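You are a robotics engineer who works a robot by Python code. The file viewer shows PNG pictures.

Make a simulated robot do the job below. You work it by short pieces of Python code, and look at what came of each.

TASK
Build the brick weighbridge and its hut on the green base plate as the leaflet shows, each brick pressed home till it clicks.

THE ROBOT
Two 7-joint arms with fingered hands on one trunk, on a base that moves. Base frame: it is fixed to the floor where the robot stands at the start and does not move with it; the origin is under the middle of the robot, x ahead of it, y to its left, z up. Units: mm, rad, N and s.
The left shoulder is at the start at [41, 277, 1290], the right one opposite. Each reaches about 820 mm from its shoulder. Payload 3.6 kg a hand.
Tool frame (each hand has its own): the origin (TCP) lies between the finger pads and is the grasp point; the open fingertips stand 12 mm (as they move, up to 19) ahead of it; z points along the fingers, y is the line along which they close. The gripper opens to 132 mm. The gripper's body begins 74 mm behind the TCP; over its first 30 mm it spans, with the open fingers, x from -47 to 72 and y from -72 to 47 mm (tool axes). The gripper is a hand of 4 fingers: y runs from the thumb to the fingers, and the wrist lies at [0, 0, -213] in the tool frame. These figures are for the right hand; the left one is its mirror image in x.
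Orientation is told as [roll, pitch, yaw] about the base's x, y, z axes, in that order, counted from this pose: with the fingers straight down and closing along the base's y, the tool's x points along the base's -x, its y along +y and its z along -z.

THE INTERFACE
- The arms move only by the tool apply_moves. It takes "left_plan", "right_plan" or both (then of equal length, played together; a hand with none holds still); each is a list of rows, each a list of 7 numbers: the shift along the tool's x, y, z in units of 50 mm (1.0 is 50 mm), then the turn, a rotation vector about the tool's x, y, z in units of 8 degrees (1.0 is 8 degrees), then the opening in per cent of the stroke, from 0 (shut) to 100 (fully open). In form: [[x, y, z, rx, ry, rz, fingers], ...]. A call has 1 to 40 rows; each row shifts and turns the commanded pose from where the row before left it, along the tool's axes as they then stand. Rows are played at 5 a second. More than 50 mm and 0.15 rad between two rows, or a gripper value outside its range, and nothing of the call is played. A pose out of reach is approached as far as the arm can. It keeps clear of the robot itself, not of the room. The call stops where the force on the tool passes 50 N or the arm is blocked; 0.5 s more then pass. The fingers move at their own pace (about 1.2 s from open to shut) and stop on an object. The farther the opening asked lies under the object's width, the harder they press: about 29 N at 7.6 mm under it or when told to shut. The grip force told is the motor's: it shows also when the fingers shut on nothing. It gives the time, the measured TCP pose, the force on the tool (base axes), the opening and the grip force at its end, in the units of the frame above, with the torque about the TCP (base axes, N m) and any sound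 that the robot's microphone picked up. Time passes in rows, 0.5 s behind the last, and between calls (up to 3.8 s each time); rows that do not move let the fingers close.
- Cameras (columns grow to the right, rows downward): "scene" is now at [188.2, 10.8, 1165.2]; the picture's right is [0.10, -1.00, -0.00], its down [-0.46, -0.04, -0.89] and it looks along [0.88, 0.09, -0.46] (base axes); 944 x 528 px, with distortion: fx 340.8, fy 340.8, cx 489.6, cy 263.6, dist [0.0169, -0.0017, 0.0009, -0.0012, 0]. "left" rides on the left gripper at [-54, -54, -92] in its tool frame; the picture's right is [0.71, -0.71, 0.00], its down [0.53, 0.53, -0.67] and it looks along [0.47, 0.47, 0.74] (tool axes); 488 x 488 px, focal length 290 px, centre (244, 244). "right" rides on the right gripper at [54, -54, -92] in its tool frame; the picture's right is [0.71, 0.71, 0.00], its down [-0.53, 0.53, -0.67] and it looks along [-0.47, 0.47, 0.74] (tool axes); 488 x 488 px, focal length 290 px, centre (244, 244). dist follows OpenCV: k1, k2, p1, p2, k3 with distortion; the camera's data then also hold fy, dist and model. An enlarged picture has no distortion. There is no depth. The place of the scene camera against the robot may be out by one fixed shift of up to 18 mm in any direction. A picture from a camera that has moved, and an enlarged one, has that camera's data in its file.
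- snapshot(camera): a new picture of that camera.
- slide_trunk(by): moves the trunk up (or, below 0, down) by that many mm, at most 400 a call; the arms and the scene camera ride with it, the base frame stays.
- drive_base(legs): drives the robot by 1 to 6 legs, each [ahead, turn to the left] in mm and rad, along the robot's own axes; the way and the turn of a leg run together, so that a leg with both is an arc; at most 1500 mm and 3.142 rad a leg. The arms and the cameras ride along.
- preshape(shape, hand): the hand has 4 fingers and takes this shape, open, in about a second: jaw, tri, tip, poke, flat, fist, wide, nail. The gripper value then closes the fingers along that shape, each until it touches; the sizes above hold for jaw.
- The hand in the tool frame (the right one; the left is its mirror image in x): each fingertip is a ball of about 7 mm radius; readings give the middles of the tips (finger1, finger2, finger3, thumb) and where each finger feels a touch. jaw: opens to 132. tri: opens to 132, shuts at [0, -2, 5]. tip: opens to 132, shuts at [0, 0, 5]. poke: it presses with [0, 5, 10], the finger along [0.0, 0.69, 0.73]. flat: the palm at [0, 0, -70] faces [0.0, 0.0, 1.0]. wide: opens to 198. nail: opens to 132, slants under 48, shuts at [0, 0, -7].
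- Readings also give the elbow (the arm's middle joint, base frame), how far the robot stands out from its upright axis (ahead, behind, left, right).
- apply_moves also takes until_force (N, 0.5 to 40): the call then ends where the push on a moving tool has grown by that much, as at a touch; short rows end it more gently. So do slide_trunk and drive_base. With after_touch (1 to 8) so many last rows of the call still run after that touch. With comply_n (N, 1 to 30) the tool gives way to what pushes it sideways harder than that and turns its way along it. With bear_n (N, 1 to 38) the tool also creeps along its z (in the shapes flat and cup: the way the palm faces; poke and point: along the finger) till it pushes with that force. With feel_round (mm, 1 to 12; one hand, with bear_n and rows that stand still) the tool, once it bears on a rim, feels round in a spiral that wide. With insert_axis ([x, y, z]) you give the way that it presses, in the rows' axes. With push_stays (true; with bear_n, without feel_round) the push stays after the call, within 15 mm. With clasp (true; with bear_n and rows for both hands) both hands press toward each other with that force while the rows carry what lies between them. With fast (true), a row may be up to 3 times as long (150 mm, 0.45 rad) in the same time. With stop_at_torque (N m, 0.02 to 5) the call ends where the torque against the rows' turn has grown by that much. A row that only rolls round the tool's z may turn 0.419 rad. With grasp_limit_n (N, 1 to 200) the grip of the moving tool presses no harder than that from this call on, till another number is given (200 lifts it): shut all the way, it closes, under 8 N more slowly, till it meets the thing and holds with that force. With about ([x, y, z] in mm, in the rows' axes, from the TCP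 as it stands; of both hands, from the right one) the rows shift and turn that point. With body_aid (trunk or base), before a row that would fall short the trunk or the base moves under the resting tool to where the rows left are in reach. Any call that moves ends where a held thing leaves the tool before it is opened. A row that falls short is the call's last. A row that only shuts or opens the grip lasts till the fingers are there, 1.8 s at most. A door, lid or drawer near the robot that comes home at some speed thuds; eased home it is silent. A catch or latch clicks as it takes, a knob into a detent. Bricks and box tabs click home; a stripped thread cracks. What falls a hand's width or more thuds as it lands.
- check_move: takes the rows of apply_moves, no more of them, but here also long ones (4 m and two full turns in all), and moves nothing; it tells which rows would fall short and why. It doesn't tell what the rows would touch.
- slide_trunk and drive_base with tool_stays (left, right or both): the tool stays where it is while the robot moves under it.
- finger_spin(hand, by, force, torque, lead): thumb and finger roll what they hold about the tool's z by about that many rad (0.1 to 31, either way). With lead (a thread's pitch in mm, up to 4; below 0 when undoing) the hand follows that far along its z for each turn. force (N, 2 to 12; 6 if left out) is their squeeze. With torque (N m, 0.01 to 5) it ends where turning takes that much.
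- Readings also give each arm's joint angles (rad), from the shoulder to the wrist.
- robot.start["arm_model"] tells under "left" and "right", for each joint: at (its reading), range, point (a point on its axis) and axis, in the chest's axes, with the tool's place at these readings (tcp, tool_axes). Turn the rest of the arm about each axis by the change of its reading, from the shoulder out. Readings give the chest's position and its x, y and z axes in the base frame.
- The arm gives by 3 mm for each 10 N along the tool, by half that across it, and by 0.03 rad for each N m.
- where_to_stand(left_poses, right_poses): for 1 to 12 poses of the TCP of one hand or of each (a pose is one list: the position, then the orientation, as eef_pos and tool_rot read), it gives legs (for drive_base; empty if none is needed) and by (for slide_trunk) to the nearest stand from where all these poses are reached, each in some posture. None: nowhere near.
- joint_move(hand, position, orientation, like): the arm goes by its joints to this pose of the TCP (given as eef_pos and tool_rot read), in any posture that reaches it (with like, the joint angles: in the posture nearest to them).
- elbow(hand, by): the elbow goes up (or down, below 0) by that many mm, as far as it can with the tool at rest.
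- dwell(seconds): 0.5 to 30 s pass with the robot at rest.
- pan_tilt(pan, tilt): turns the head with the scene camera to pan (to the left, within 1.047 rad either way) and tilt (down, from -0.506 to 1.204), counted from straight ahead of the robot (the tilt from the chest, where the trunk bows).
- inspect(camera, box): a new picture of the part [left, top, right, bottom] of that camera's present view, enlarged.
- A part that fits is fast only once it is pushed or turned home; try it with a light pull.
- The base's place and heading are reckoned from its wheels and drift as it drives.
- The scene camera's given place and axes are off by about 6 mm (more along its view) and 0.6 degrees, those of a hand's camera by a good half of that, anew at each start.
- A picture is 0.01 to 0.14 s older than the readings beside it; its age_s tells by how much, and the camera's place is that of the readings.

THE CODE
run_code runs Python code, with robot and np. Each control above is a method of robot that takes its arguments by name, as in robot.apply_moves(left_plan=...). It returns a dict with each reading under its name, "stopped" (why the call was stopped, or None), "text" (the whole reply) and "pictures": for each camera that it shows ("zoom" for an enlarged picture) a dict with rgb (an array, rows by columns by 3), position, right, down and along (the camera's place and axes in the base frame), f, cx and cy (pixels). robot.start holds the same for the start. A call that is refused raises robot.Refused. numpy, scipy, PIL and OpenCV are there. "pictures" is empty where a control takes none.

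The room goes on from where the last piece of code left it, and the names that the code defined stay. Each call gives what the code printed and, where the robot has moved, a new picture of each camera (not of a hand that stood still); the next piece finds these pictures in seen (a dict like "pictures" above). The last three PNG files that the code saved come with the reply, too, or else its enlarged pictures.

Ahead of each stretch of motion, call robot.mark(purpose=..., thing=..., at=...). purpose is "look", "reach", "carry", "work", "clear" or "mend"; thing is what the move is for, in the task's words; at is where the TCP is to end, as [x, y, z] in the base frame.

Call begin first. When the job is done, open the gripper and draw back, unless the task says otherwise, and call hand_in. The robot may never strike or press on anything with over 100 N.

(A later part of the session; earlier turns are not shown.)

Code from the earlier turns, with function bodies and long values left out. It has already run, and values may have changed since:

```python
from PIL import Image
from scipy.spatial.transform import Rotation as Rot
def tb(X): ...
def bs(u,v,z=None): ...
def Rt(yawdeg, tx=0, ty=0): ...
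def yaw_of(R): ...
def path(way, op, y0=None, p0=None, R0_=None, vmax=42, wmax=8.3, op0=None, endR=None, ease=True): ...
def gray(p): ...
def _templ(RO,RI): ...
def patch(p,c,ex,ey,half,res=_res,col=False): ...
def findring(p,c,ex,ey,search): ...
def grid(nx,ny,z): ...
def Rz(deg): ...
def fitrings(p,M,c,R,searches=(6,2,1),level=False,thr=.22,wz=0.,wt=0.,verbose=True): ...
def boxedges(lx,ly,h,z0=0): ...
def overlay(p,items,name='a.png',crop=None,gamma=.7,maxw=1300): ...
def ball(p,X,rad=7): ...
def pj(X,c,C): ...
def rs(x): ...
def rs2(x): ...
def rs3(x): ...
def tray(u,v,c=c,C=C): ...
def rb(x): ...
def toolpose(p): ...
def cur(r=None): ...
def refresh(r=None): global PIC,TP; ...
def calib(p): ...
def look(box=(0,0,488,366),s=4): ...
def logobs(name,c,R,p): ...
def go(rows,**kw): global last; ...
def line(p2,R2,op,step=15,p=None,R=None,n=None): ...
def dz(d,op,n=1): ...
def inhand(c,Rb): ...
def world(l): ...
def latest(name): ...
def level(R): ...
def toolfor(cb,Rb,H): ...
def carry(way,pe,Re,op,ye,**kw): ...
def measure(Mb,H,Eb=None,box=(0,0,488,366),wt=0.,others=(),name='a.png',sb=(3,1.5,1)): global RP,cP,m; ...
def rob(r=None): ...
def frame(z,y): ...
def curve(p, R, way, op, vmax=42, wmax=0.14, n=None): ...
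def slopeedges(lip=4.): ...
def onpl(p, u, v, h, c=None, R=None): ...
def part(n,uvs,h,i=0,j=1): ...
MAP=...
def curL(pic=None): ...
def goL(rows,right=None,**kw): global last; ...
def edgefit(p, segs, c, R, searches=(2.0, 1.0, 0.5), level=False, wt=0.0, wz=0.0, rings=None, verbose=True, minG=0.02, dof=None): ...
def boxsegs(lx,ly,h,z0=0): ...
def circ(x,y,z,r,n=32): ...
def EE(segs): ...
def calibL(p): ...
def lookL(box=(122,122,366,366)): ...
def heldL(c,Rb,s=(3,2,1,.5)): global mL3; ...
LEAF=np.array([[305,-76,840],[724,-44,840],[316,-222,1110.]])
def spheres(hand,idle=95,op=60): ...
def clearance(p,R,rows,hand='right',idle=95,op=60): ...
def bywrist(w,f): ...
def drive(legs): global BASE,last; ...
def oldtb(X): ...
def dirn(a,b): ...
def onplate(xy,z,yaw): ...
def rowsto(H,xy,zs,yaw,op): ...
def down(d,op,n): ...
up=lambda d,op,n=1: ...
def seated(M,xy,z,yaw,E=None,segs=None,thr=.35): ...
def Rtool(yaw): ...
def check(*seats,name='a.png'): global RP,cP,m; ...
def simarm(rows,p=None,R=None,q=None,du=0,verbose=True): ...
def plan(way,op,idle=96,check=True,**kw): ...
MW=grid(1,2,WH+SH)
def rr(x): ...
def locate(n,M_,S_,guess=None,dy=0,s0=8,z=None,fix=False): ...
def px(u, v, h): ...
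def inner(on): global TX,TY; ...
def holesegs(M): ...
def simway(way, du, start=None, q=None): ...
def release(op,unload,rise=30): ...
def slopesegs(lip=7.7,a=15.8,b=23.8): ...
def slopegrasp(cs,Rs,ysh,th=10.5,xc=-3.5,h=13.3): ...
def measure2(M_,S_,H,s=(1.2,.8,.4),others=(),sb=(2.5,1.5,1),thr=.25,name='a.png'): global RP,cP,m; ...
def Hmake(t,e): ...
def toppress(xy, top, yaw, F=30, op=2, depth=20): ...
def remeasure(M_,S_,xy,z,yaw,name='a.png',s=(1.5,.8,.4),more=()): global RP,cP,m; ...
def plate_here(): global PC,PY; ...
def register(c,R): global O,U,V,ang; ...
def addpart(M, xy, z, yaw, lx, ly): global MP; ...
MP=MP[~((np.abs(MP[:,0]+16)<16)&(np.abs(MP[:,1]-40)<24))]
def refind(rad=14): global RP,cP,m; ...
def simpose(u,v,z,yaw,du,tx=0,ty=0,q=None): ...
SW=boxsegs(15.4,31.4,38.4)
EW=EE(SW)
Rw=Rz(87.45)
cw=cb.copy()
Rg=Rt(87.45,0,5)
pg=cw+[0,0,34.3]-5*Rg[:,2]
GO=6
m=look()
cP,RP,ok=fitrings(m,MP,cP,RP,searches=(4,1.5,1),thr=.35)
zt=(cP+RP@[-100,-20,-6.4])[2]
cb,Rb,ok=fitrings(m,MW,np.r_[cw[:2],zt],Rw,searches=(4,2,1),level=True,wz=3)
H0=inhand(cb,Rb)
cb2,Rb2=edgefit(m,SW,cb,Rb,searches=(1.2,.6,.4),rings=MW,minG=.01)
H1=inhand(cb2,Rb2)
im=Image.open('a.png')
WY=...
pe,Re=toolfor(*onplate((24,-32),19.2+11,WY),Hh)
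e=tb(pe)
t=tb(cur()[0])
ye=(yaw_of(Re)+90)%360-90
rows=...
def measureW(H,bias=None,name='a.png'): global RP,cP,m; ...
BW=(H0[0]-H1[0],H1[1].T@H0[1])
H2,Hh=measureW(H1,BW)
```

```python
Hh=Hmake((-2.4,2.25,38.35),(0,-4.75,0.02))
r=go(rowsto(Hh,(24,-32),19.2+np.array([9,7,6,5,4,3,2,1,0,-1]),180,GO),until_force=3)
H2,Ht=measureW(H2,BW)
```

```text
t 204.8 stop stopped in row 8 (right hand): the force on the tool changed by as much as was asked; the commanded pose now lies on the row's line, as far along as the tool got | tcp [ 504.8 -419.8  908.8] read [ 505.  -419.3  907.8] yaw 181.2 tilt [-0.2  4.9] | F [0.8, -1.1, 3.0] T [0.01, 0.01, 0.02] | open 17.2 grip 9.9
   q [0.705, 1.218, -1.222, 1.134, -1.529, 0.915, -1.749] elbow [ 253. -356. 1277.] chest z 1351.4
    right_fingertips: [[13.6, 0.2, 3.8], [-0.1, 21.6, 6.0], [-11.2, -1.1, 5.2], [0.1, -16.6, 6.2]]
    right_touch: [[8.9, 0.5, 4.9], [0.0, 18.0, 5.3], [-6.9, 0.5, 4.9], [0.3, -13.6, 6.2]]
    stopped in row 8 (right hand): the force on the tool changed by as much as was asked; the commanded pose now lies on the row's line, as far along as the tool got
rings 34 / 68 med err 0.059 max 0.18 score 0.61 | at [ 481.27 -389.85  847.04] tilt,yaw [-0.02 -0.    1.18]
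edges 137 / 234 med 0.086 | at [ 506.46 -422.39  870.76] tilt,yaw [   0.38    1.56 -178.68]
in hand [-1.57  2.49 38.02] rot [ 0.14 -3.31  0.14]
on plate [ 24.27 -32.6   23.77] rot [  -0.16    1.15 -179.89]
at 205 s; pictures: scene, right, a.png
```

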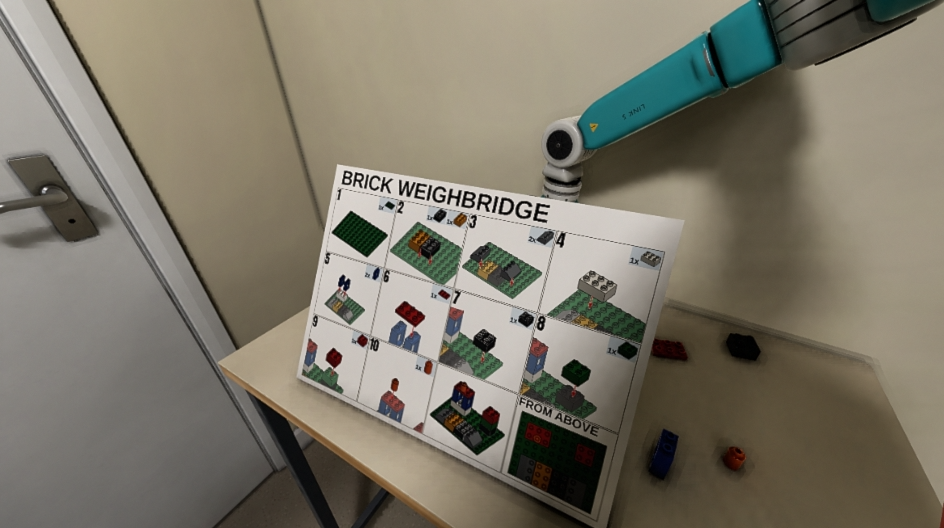

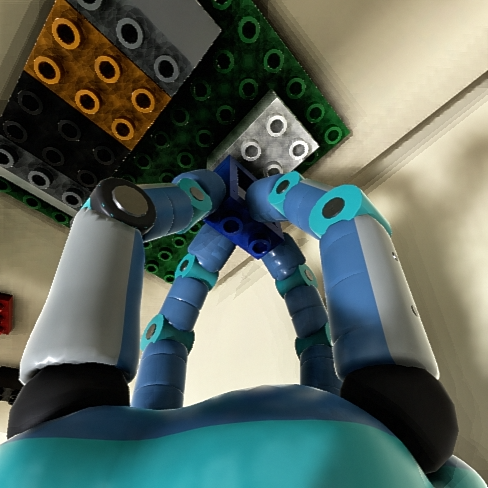

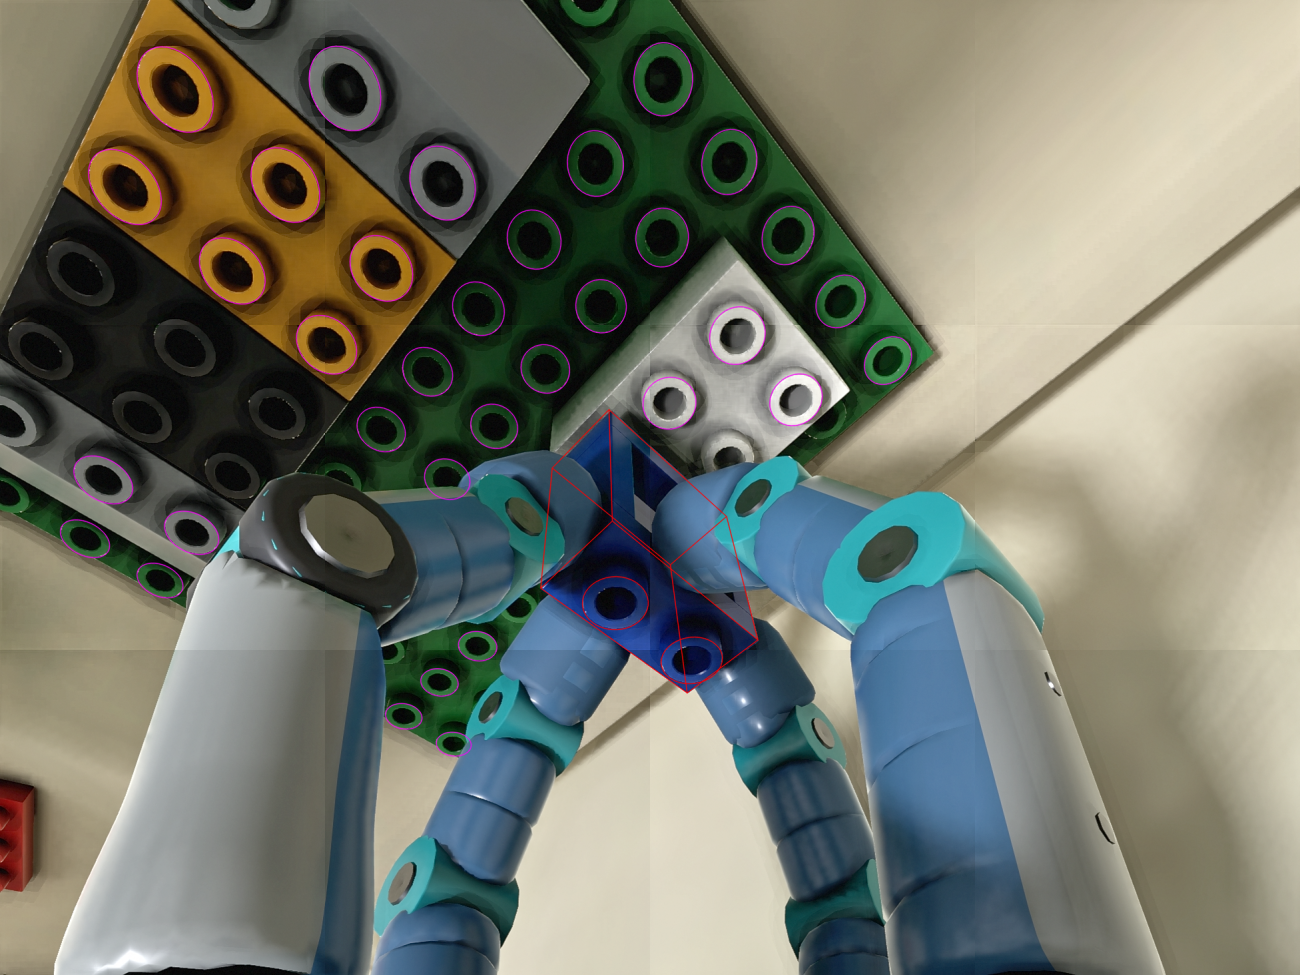

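```python
Hh=Hmake((-2.2,2.2,38.2),(-0.1,-4.4,0.05))
p,R=cur();print(np.round(RP.T@(p+R@Hh[0]-cP),2))
r=go(rowsto(Hh,(24,-32),19.2+np.array([5.5,5.2,4.5,3.8,3,2.2,1.4,.6,-.2,-1]),180,GO),until_force=4)
H2,Ht=measureW(H2,BW);p,R=cur();print(np.round(RP.T@(p+R@Hh[0]-cP),2))
```

```text
[ 23.91 -32.78  23.47]
t 207.0 stop stopped in row 8 (right hand): the force on the tool changed by as much as was asked; the commanded pose now lies on the row's line, as far along as the tool got | tcp [ 506.2 -417.9  907.5] read [ 505.2 -419.2  906.9] yaw 181.2 tilt [0.3 4.6] | F [-0.5, -0.1, 1.4] T [0.02, 0.02, 0.02] | open 17.3 grip 9.7
   q [0.707, 1.208, -1.218, 1.117, -1.517, 0.923, -1.765] elbow [ 254. -353. 1275.] chest z 1351.4
    right_fingertips: [[13.3, 0.1, 5.3], [-0.3, 21.9, 6.6], [-10.5, 0.2, 3.6], [0.1, -16.6, 6.2]]
    right_touch: [[8.8, 0.0, 4.2], [0.2, 17.2, 6.6], [-7.0, -0.4, 5.3], [0.2, -12.7, 6.4]]
    stopped in row 8 (right hand): the force on the tool changed by as much as was asked; the commanded pose now lies on the row's line, as far along as the tool got
rings 35 / 68 med err 0.059 max 0.2 score 0.62 | at [ 482.78 -388.08  847.27] tilt,yaw [0.07 0.01 1.6 ]
edges 131 / 234 med 0.09 | at [ 507.56 -419.65  869.21] tilt,yaw [  -1.33    1.04 -178.59]
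in hand [-1.79  2.02 38.31] rot [-1.   -3.56  0.17]
on plate [ 23.64 -31.77  22.06] rot [ -1.77   0.65 179.79]
[ 23.46 -32.4   22.06]
at 207 s; pictures: scene, a.png
```

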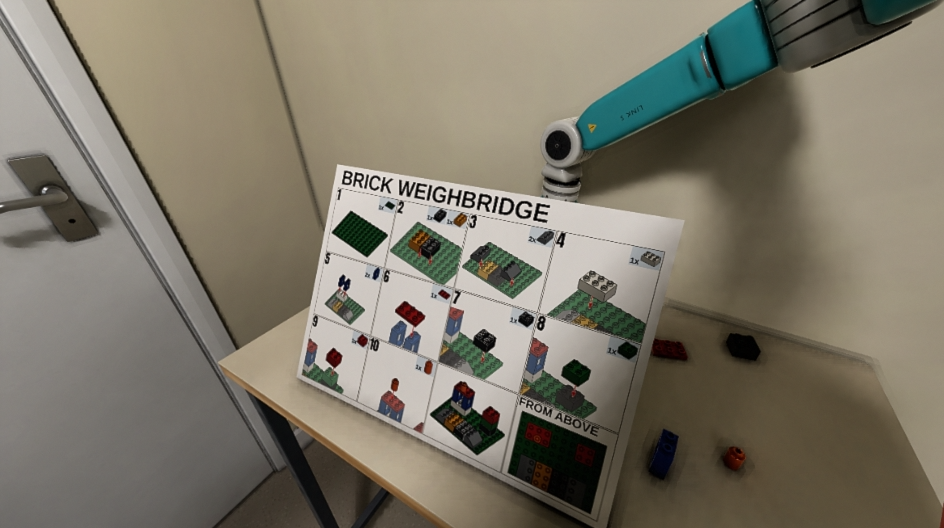

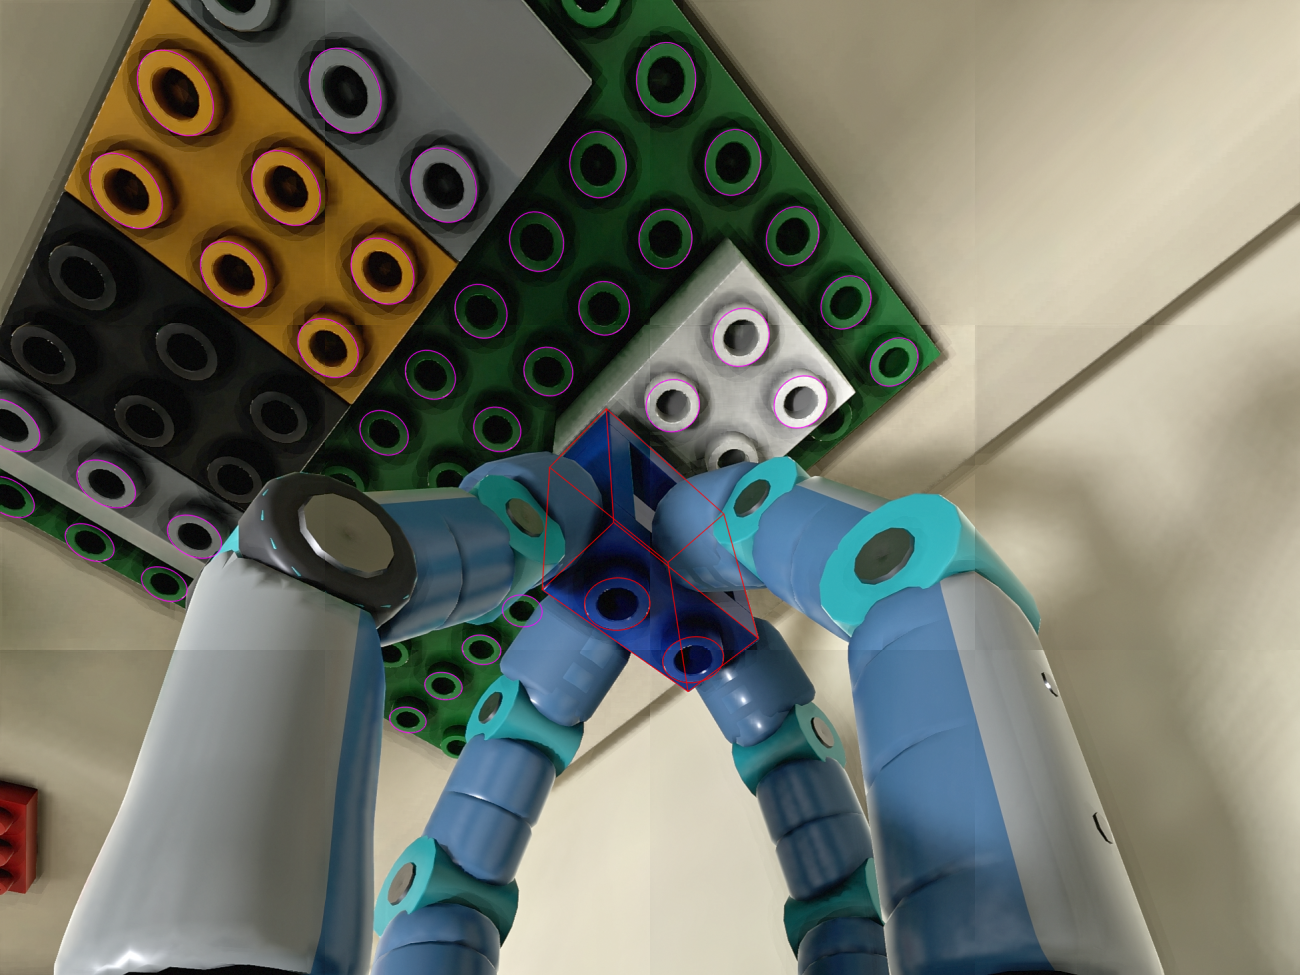

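```python
robot.mark(purpose='work',thing='blue window (first), press home',at=[float(x) for x in toolfor(*onplate((24,-32),19.2,180),Hh)[0]])
r=go(down(9,GO-2,9),until_force=14,grasp_limit_n=16)
H2,Ht=measureW(H2,BW)
```

```text
t 209.3 stop None | tcp [ 506.9 -417.9  903.9] read [ 507.  -419.1  902.8] yaw 181.1 tilt [0.1 4.8] | F [0.4, 1.5, 10.2] T [-0.08, 0.01, 0.02] | open 17.4 grip 16.1
   q [0.703, 1.197, -1.22, 1.105, -1.52, 0.915, -1.766] elbow [ 253. -352. 1271.] chest z 1351.0
    right_fingertips: [[12.2, -0.1, 4.0], [-0.2, 22.1, 5.8], [-10.5, 0.2, 3.6], [0.1, -16.6, 6.2]]
    right_touch: [[9.0, -0.2, 4.1], [-0.1, 18.1, 6.8], [-7.0, 0.1, 5.5], [-0.4, -14.8, 5.7]]
    heard: click
rings 33 / 68 med err 0.057 max 0.2 score 0.61 | at [ 482.91 -388.94  847.3 ] tilt,yaw [0.02 0.04 1.56]
edges 132 / 234 med 0.098 | at [ 507.67 -420.42  866.63] tilt,yaw [   0.15   -0.11 -178.7 ]
in hand [-2.43  2.57 37.18] rot [ 0.24 -4.92  0.16]
on plate [ 23.64 -31.68  19.43] rot [ -0.35  -0.47 179.71]
at 209 s; pictures: scene, right, left, a.png
```

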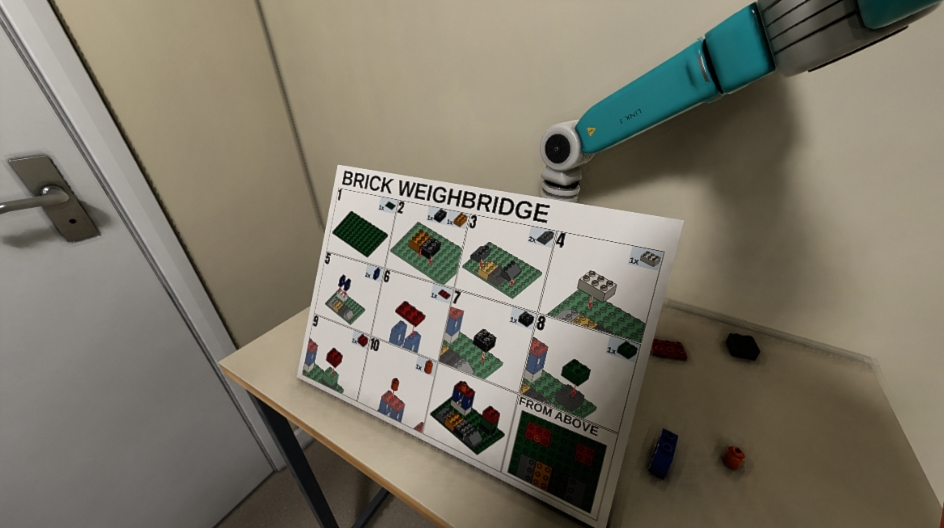

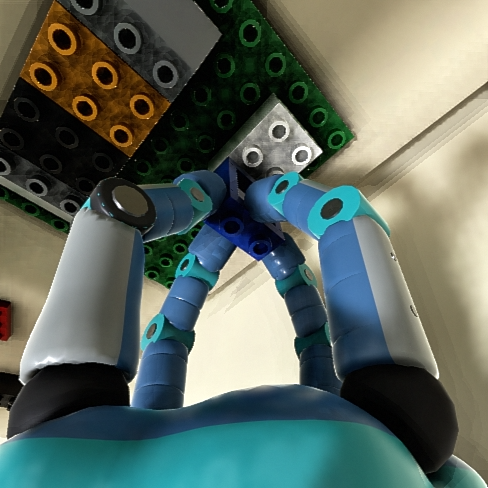

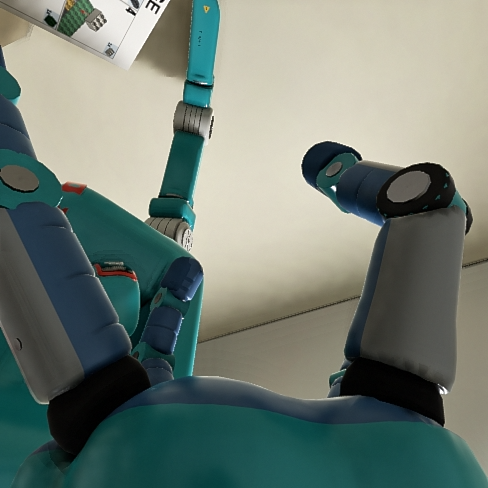

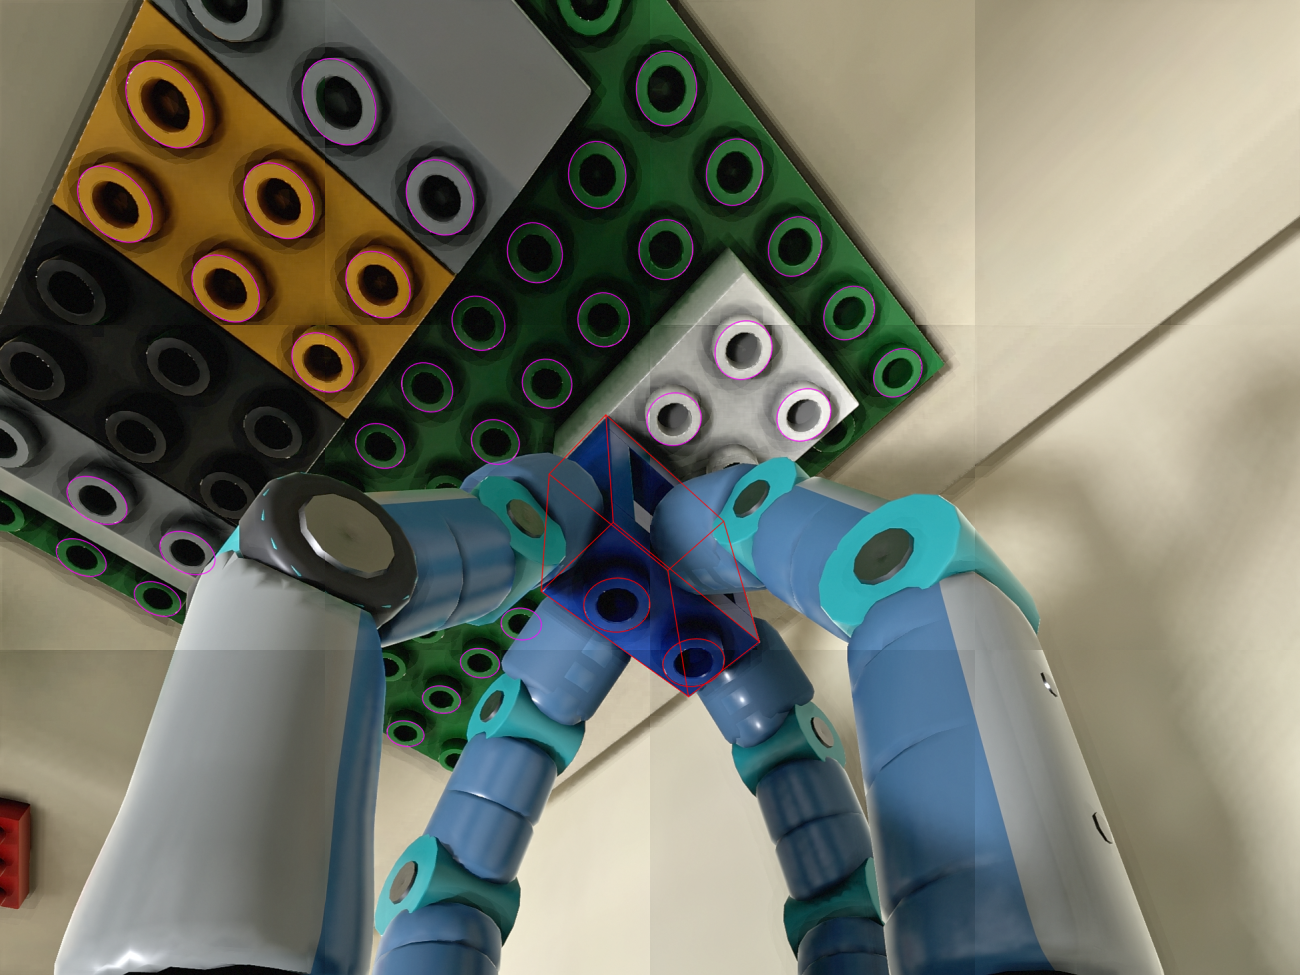

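```python
robot.mark(purpose='clear',thing='blue window (first)',at=[float(x) for x in cur()[0]+[0,0,30]])
GO=4
r=release(34,4,rise=28)
addpart(MW,(24,-32),19.2,0,16,32)
check();remeasure(MW,SW,(24,-32),19.2,0);plate_here()
print([np.round(x) for x in LEAF])
for th in (8,10,12,15,18):
    R_=Rt(-4,0,-th);print(th,'lean',np.round(Rz(0).T@-R_[:,2],2),end=' ')
    clearance(bs(266.5,-175.2,875.5)-5*R_[:,2],R_,[[0]*7],'right',96,46)
    print(simpose(539+5*np.sin(np.radians(th)),-420,904,181.5,0,0,-th), simpose(266,-175,880,-4,0,0,-th))
```

```text
t 211.5 stop None | tcp [ 505.6 -417.   930.8] read [ 505.2 -418.5  929.6] yaw 181.1 tilt [0.2 4.6] | F [-0.7, -0.3, -0.8] T [-0.02, -0.03, -0.01] | open 45.1 grip 0.1
   q [0.724, 1.264, -1.211, 1.196, -1.522, 0.953, -1.726] elbow [ 245. -359. 1292.] chest z 1349.9
    right_fingertips: [[29.1, 0.0, 5.0], [-0.1, 29.5, 4.7], [-29.2, 0.4, 5.7], [0.0, -28.7, 5.0]]
rings 41 / 68 med err 0.048 max 0.25 score 0.63 | at [ 482.53 -387.98  847.33] tilt,yaw [ 0.03 -0.01  1.48]
  tcp on plate [ 22.4 -29.6  83.5]
rings 41 / 68 med err 0.046 max 0.25 score 0.63 | at [ 482.52 -387.98  847.33] tilt,yaw [ 0.03 -0.01  1.48]
  off [-0.   -0.01  0.44] rot [-0.23  0.14 -0.26]  tcp [ 22.4 -29.6  83.5]
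plate at [ 482.5 -388. ] 1.48
[array([305., -76., 840.]), array([724., -44., 840.]), array([ 316., -222., 1110.])]
8 lean [-0.14  0.01  0.99] clear of leaflet 16 (row 0 ) of wall 238 (row 0 )
err   0.0 leaf   95 elbwall  140 q [ 0.9   0.86 -1.27  0.51 -1.51  1.23 -1.99] err   0.0 leaf   53 elbwall   70 q [-0.08  1.34 -1.02  2.3  -2.76  0.99  2.67]
10 lean [-0.17  0.01  0.98] clear of leaflet 19 (row 0 ) of wall 238 (row 0 )
err   0.0 leaf   83 elbwall  159 q [ 0.93  0.79 -1.28  0.36 -1.51  1.27 -2.06] err   0.0 leaf   60 elbwall   72 q [-0.12  1.33 -1.    2.31 -2.81  0.97  2.69]
12 lean [-0.21  0.01  0.98] clear of leaflet 22 (row 0 ) of wall 238 (row 0 )
err   4.7 leaf   66 elbwall  186 q [ 0.97  0.68 -1.3   0.15 -1.49  1.3  -2.16] err   1.3 leaf   68 elbwall   74 q [-0.18  1.33 -0.96  2.31 -2.86  0.95  2.69]
15 lean [-0.26  0.02  0.97] clear of leaflet 26 (row 0 ) of wall 238 (row 0 )
err  14.4 leaf   79 elbwall  166 q [ 0.96  0.76 -1.34  0.33 -1.5   1.34 -2.04] err  15.3 leaf   81 elbwall   87 q [-0.34  1.27 -0.8   2.31 -2.86  0.94  2.61]
18 lean [-0.31  0.02  0.95] clear of leaflet 31 (row 0 ) of wall 239 (row 0 )
err  22.8 leaf   79 elbwall  167 q [ 0.97  0.76 -1.37  0.35 -1.5   1.38 -2.02] err  24.3 leaf   95 elbwall  108 q [-0.5   1.17 -0.63  2.3  -2.86  0.92  2.49]
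at 212 s; pictures: scene, right, left, a.png
```

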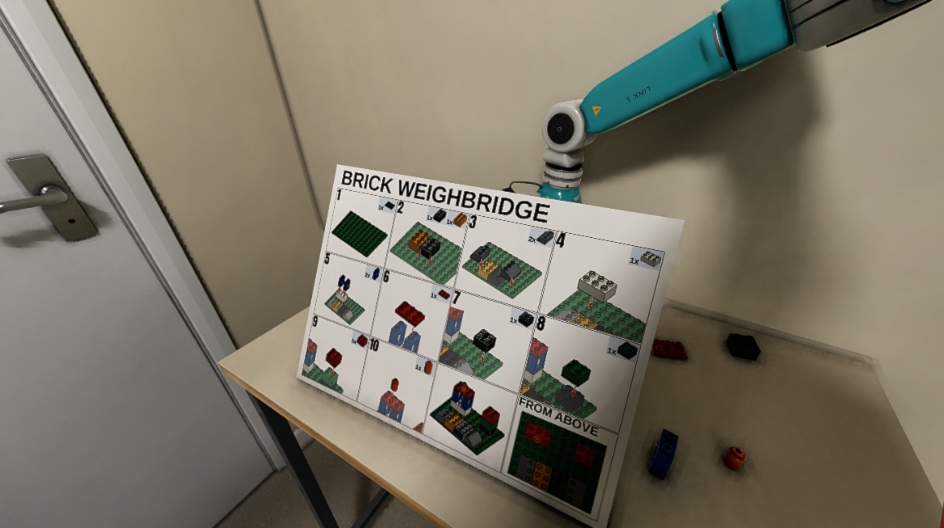

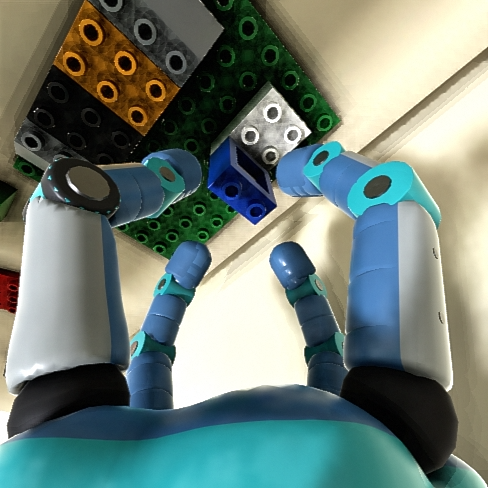

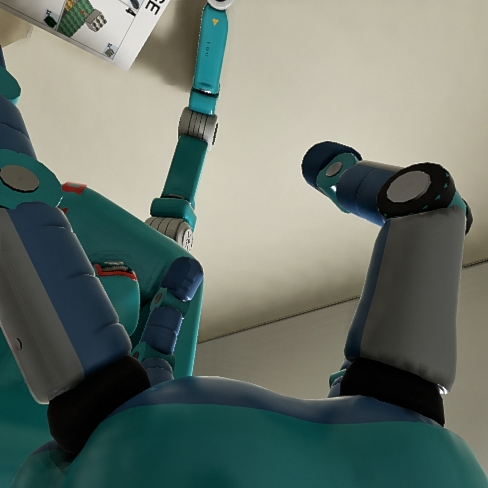

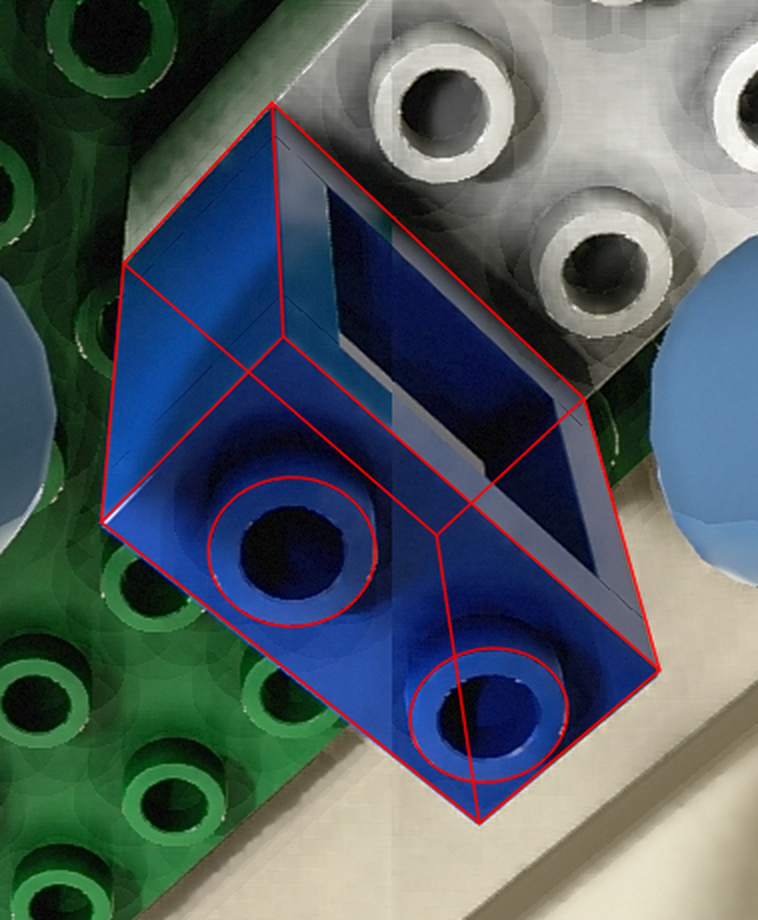

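```python
robot.mark(purpose='reach',thing='blue window (second)',at=[float(x) for x in bs(266.5,-175.2,880)])
rows=plan([[450,-385,938,150],[330,-335,935,75],[246,-255,922,-4]],50,idle=45,endR=Rt(-4,0,-7))
r=go(rows)
last=robot.preshape(shape='tip',hand='right');refresh(last);print(last['right_fingertips'],last['right_opening'])
m=look();cb,Rb=locate('win1',MW,SW,dy=-90)
A,B,C=LEAF
overlay(m,[(cb,Rb,MW,EW,(255,0,0)),(np.zeros(3),np.eye(3),None,[np.array([bs(*(A+(C-A)*f)) for f in np.linspace(0,.55,8)])],(0,255,255))])
```

```text
24 rows; clear of leaflet 52 (row 20 ) of wall 8 (row 0 )
sim: err 0.0 arm-leaflet 84 elbow-wall 49 min|q6| 0.56 margin 0.21 end q [ 0.01  1.7  -1.14  2.3  -2.62  0.65  2.67] elbow [  98. -376. 1365.]
every row is in reach
t 216.7 stop None | tcp [ 245.  -258.9  920. ] read [ 244.6 -258.8  921.1] yaw -3.7 tilt [ 0.2 -7. ] | F [0.0, 0.4, 0.6] T [0.0, 0.01, 0.0] | open 65.7 grip 0.2
   q [-0.019, 1.707, -1.122, 2.302, -2.62, 0.646, 2.66] elbow [  98. -376. 1368.] chest z 1348.9
    right_fingertips: [[40.1, -0.8, 5.3], [0.2, 40.6, 4.8], [-39.6, -0.4, 5.8], [0.6, -39.2, 5.0]]
[[91.9, 0.0, -5.9], [-0.4, 72.4, 5.6], [-91.2, -0.7, -4.3], [-0.6, -70.6, 5.9]] 131.1
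edges 217 / 234 med 0.052 | at [ 265.42 -176.57  839.34] tilt,yaw [-0.01 -0.02 -4.3 ]
    win1 rings 2
at 218 s; pictures: scene, right, a.png
```

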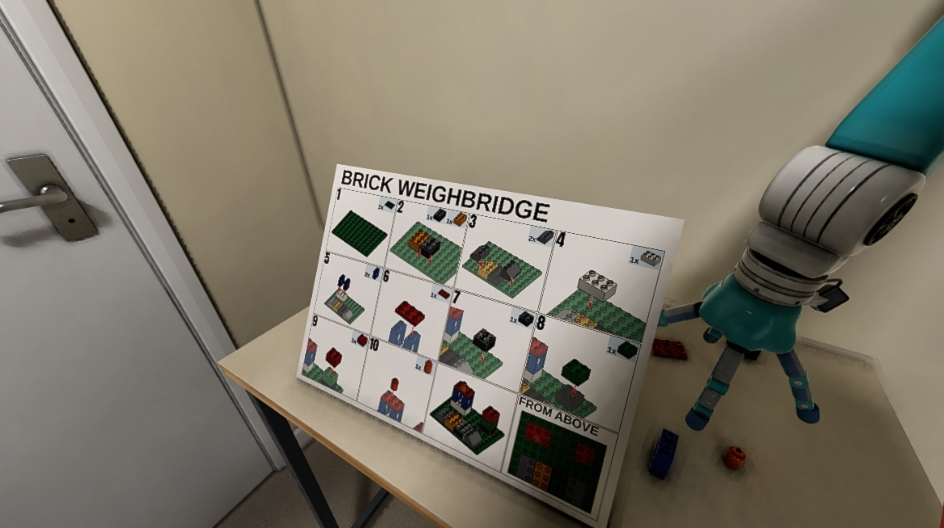

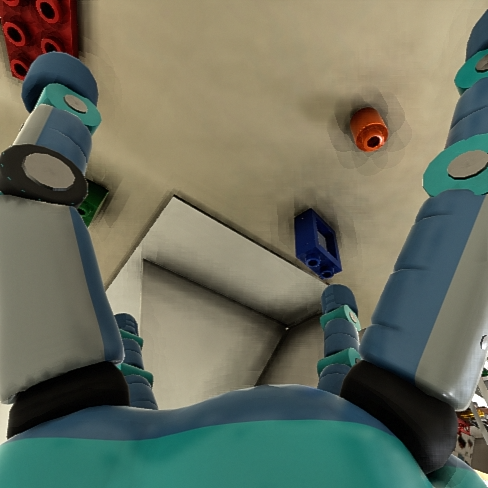

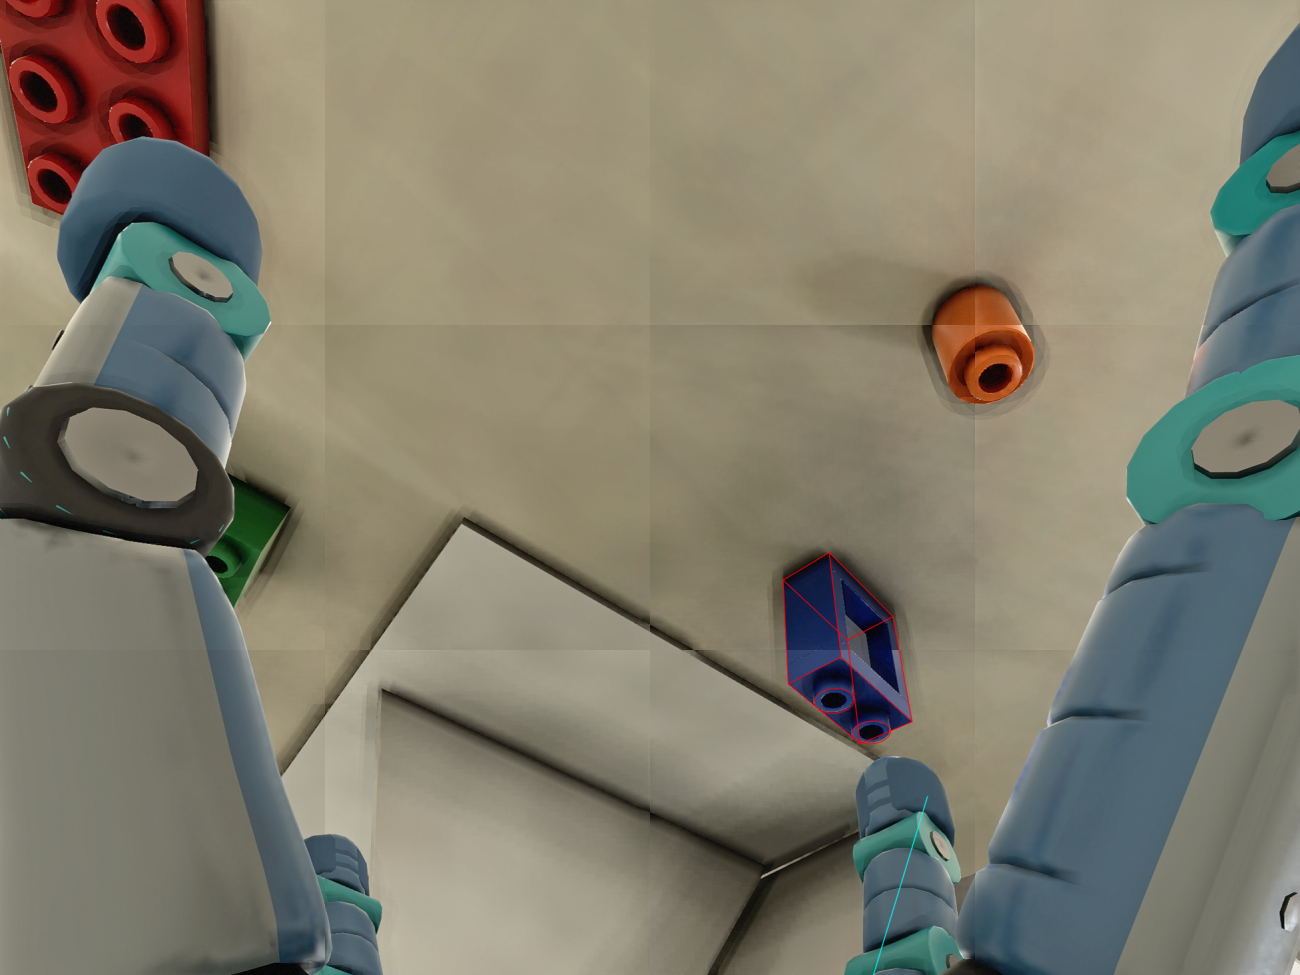

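```python
for uv,h in [((174,196),3),((260,243),3),((325,281),3),((144,259),3),((287,329),3),((374,141),23.7)]: print(uv,np.round(px(*uv,h),1))
Rg=Rt(-4.3,0,-8);cw=bs(266.3,-175.9,841);pg=cw+[0,0,31.5]-5*Rg[:,2];g=tb(pg)
rows=plan([[g[0]-8,g[1]-30,g[2]+36,-4.3],[g[0]-3,g[1]-2,g[2]+23,-4.3]],38,idle=96,endR=Rg)
```

```text
(174, 196) [ 315.7 -270.2]
(260, 243) [ 306.7 -194.5]
(325, 281) [ 300.4 -119.3]
(144, 259) [ 398.  -252.4]
(287, 329) [389.3 -73.1]
(374, 141) [ 196.2 -220.6]
4 rows; clear of leaflet 17 (row 3 ) of wall 168 (row 0 )
sim: err 0.0 arm-leaflet 57 elbow-wall 53 min|q6| 0.7 margin 0.1 end q [ 0.    1.43 -1.12  2.38 -2.76  0.97  2.76] elbow [ 100. -369. 1281.]
every row is in reach
at 218 s; pictures: scene
```

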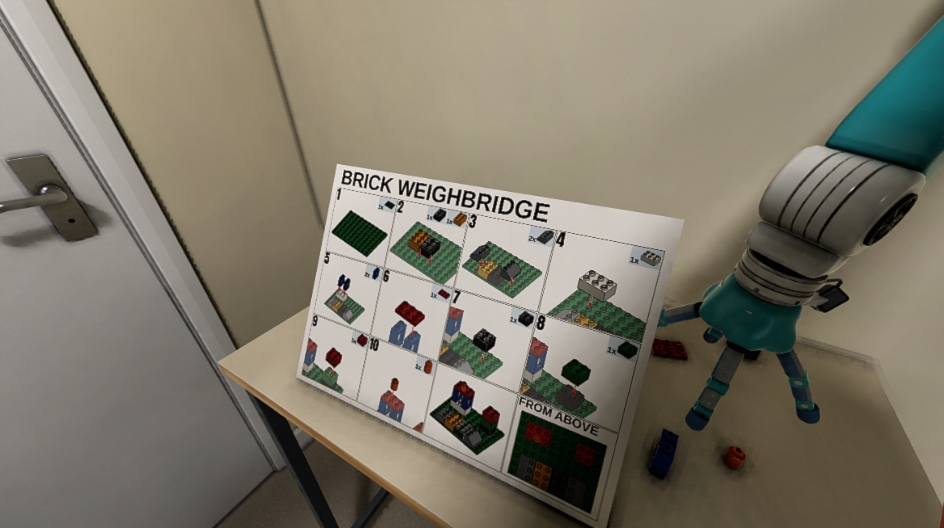

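```python
MAP['round']=(196.2,-220.6)
rows,_=path([[g[0]-8,g[1]-30,g[2]+36,-4.3],[g[0]-3,g[1]-2,g[2]+23,-4.3]],38,endR=Rg,vmax=20)
r=go(rows)
m=look();cb,Rb=locate('win1',MW,SW,dy=-90);H=inhand(cb,Rb)
overlay(m,[(cb,Rb,MW,EW,(255,0,0))])
```

```text
t 219.3 stop None | tcp [ 262.3 -176.2  901.3] read [ 262.4 -175.5  901.6] yaw -4.2 tilt [-0.  -7.8] | F [-0.5, 0.1, -1.2] T [0.01, 0.03, 0.01] | open 53.1 grip 2.5
   q [-0.215, 1.354, -0.848, 2.379, -2.709, 1.038, 2.606] elbow [  68. -357. 1264.] chest z 1349.1
    right_fingertips: [[95.9, 0.1, -9.1], [-0.1, 32.5, 5.1], [-96.6, -0.1, -8.2], [0.2, -35.6, 5.0]]
edges 194 / 234 med 0.054 | at [ 264.23 -176.65  839.93] tilt,yaw [-0.   -0.02 -3.91]
    win1 rings 2
in hand [ 6.41 -0.29 61.05] rot [0.03 7.79 0.28]
at 219 s; pictures: scene, right, a.png
```

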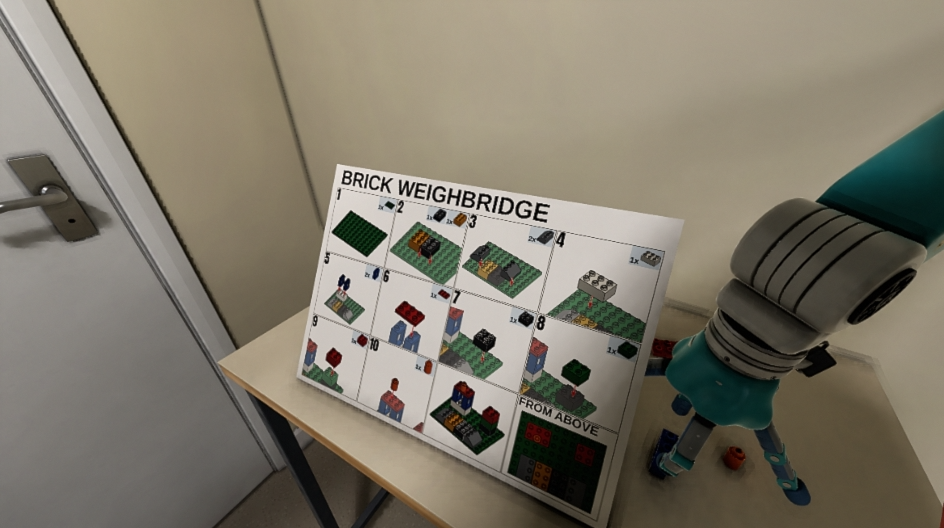

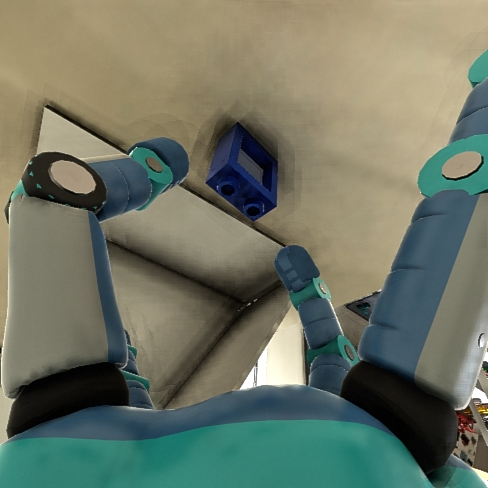

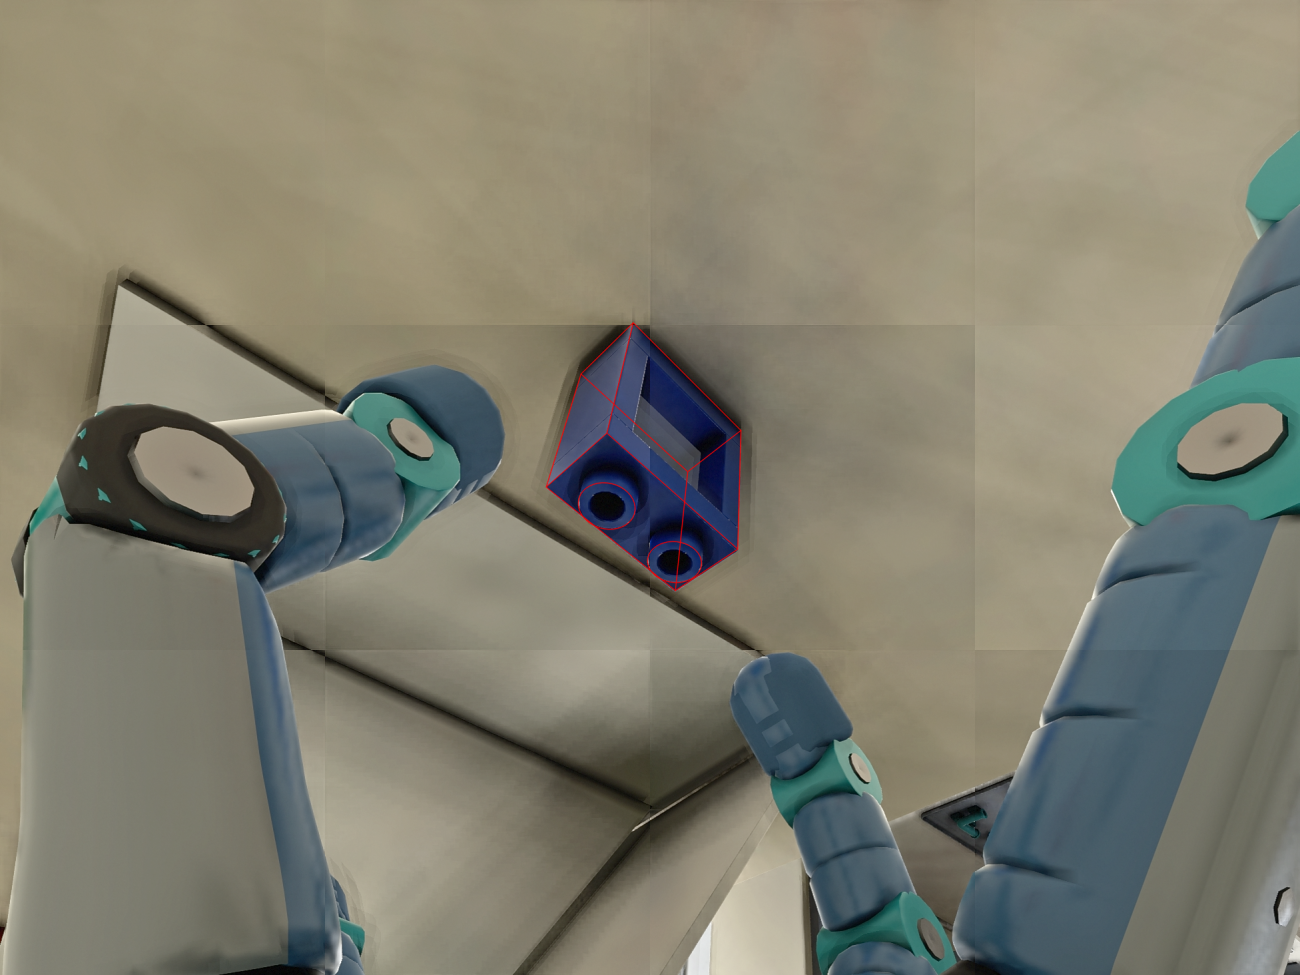

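```python
cb,Rb,ok=fitrings(m,MW,np.r_[cb[:2],840.5],Rz(-3.95),searches=(2,1),level=True,wz=3)
Rw=Rz(-3.95);cw=cb.copy();Rg=Rt(-3.95,0,-8);pg=cw+[0,0,28.5]-5*Rg[:,2]
GO=17
r=go(line(pg,Rg,34,n=4)+[[0,0,0,0,0,0,34]]+[[0,0,0,0,0,0,GO]]*2,grasp_limit_n=12)
m=look();p,R=cur()
cb,Rb=edgefit(m,SW,cw,Rw,searches=(2,1.2,.6,.4),rings=MW,minG=.01);H1=inhand(cb,Rb)
cb,Rb=edgefit(m,SW,cb,Rw,searches=(.6,.4),rings=MW,minG=.01,level=True);H0=inhand(cb,Rb)
overlay(m,[(cb,Rb,MW,EW,(255,0,0))],crop='auto');im=Image.open('a.png');im.resize((im.width*2,im.height*2),Image.LANCZOS).save('a.png')
```

```text
rings 2 / 2 med err 0.014 max 0.01 score 0.42 | at [ 263.69 -176.9   840.5 ] tilt,yaw [-0.   0.  -4.3]
t 222.2 stop None | tcp [ 263.4 -176.9  875.7] read [ 263.6 -177.1  873.6] yaw -4.3 tilt [-0.1 -7.9] | F [0.7, -0.1, -0.9] T [0.0, -0.02, -0.03] | open 29.9 grip 12.2
   q [-0.264, 1.26, -0.806, 2.29, -2.726, 1.026, 2.527] elbow [  56. -346. 1236.] chest z 1349.3
    right_mean force: [-0.09, -0.14, 0.04]
    right_fingertips: [[82.4, -0.5, 0.8], [0.0, 19.7, 3.9], [-85.4, 0.7, 0.2], [-0.3, -19.9, 4.8]]
    right_touch: [-, [0.2, 16.3, 4.1], -, [-0.7, -16.0, 4.9]]
edges 125 / 234 med 0.1 | at [ 265.76 -176.01  837.3 ] tilt,yaw [ 0.46 -1.32 -4.01]
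in hand [ 3.    0.97 38.34] rot [0.38 6.56 0.27]
edges 112 / 234 med 0.1 | at [ 265.32 -176.07  837.93] tilt,yaw [-0.   -0.01 -3.75]
in hand [ 3.34  0.88 37.66] rot [-0.05  7.87  0.54]
at 222 s; pictures: scene, right, a.png
```

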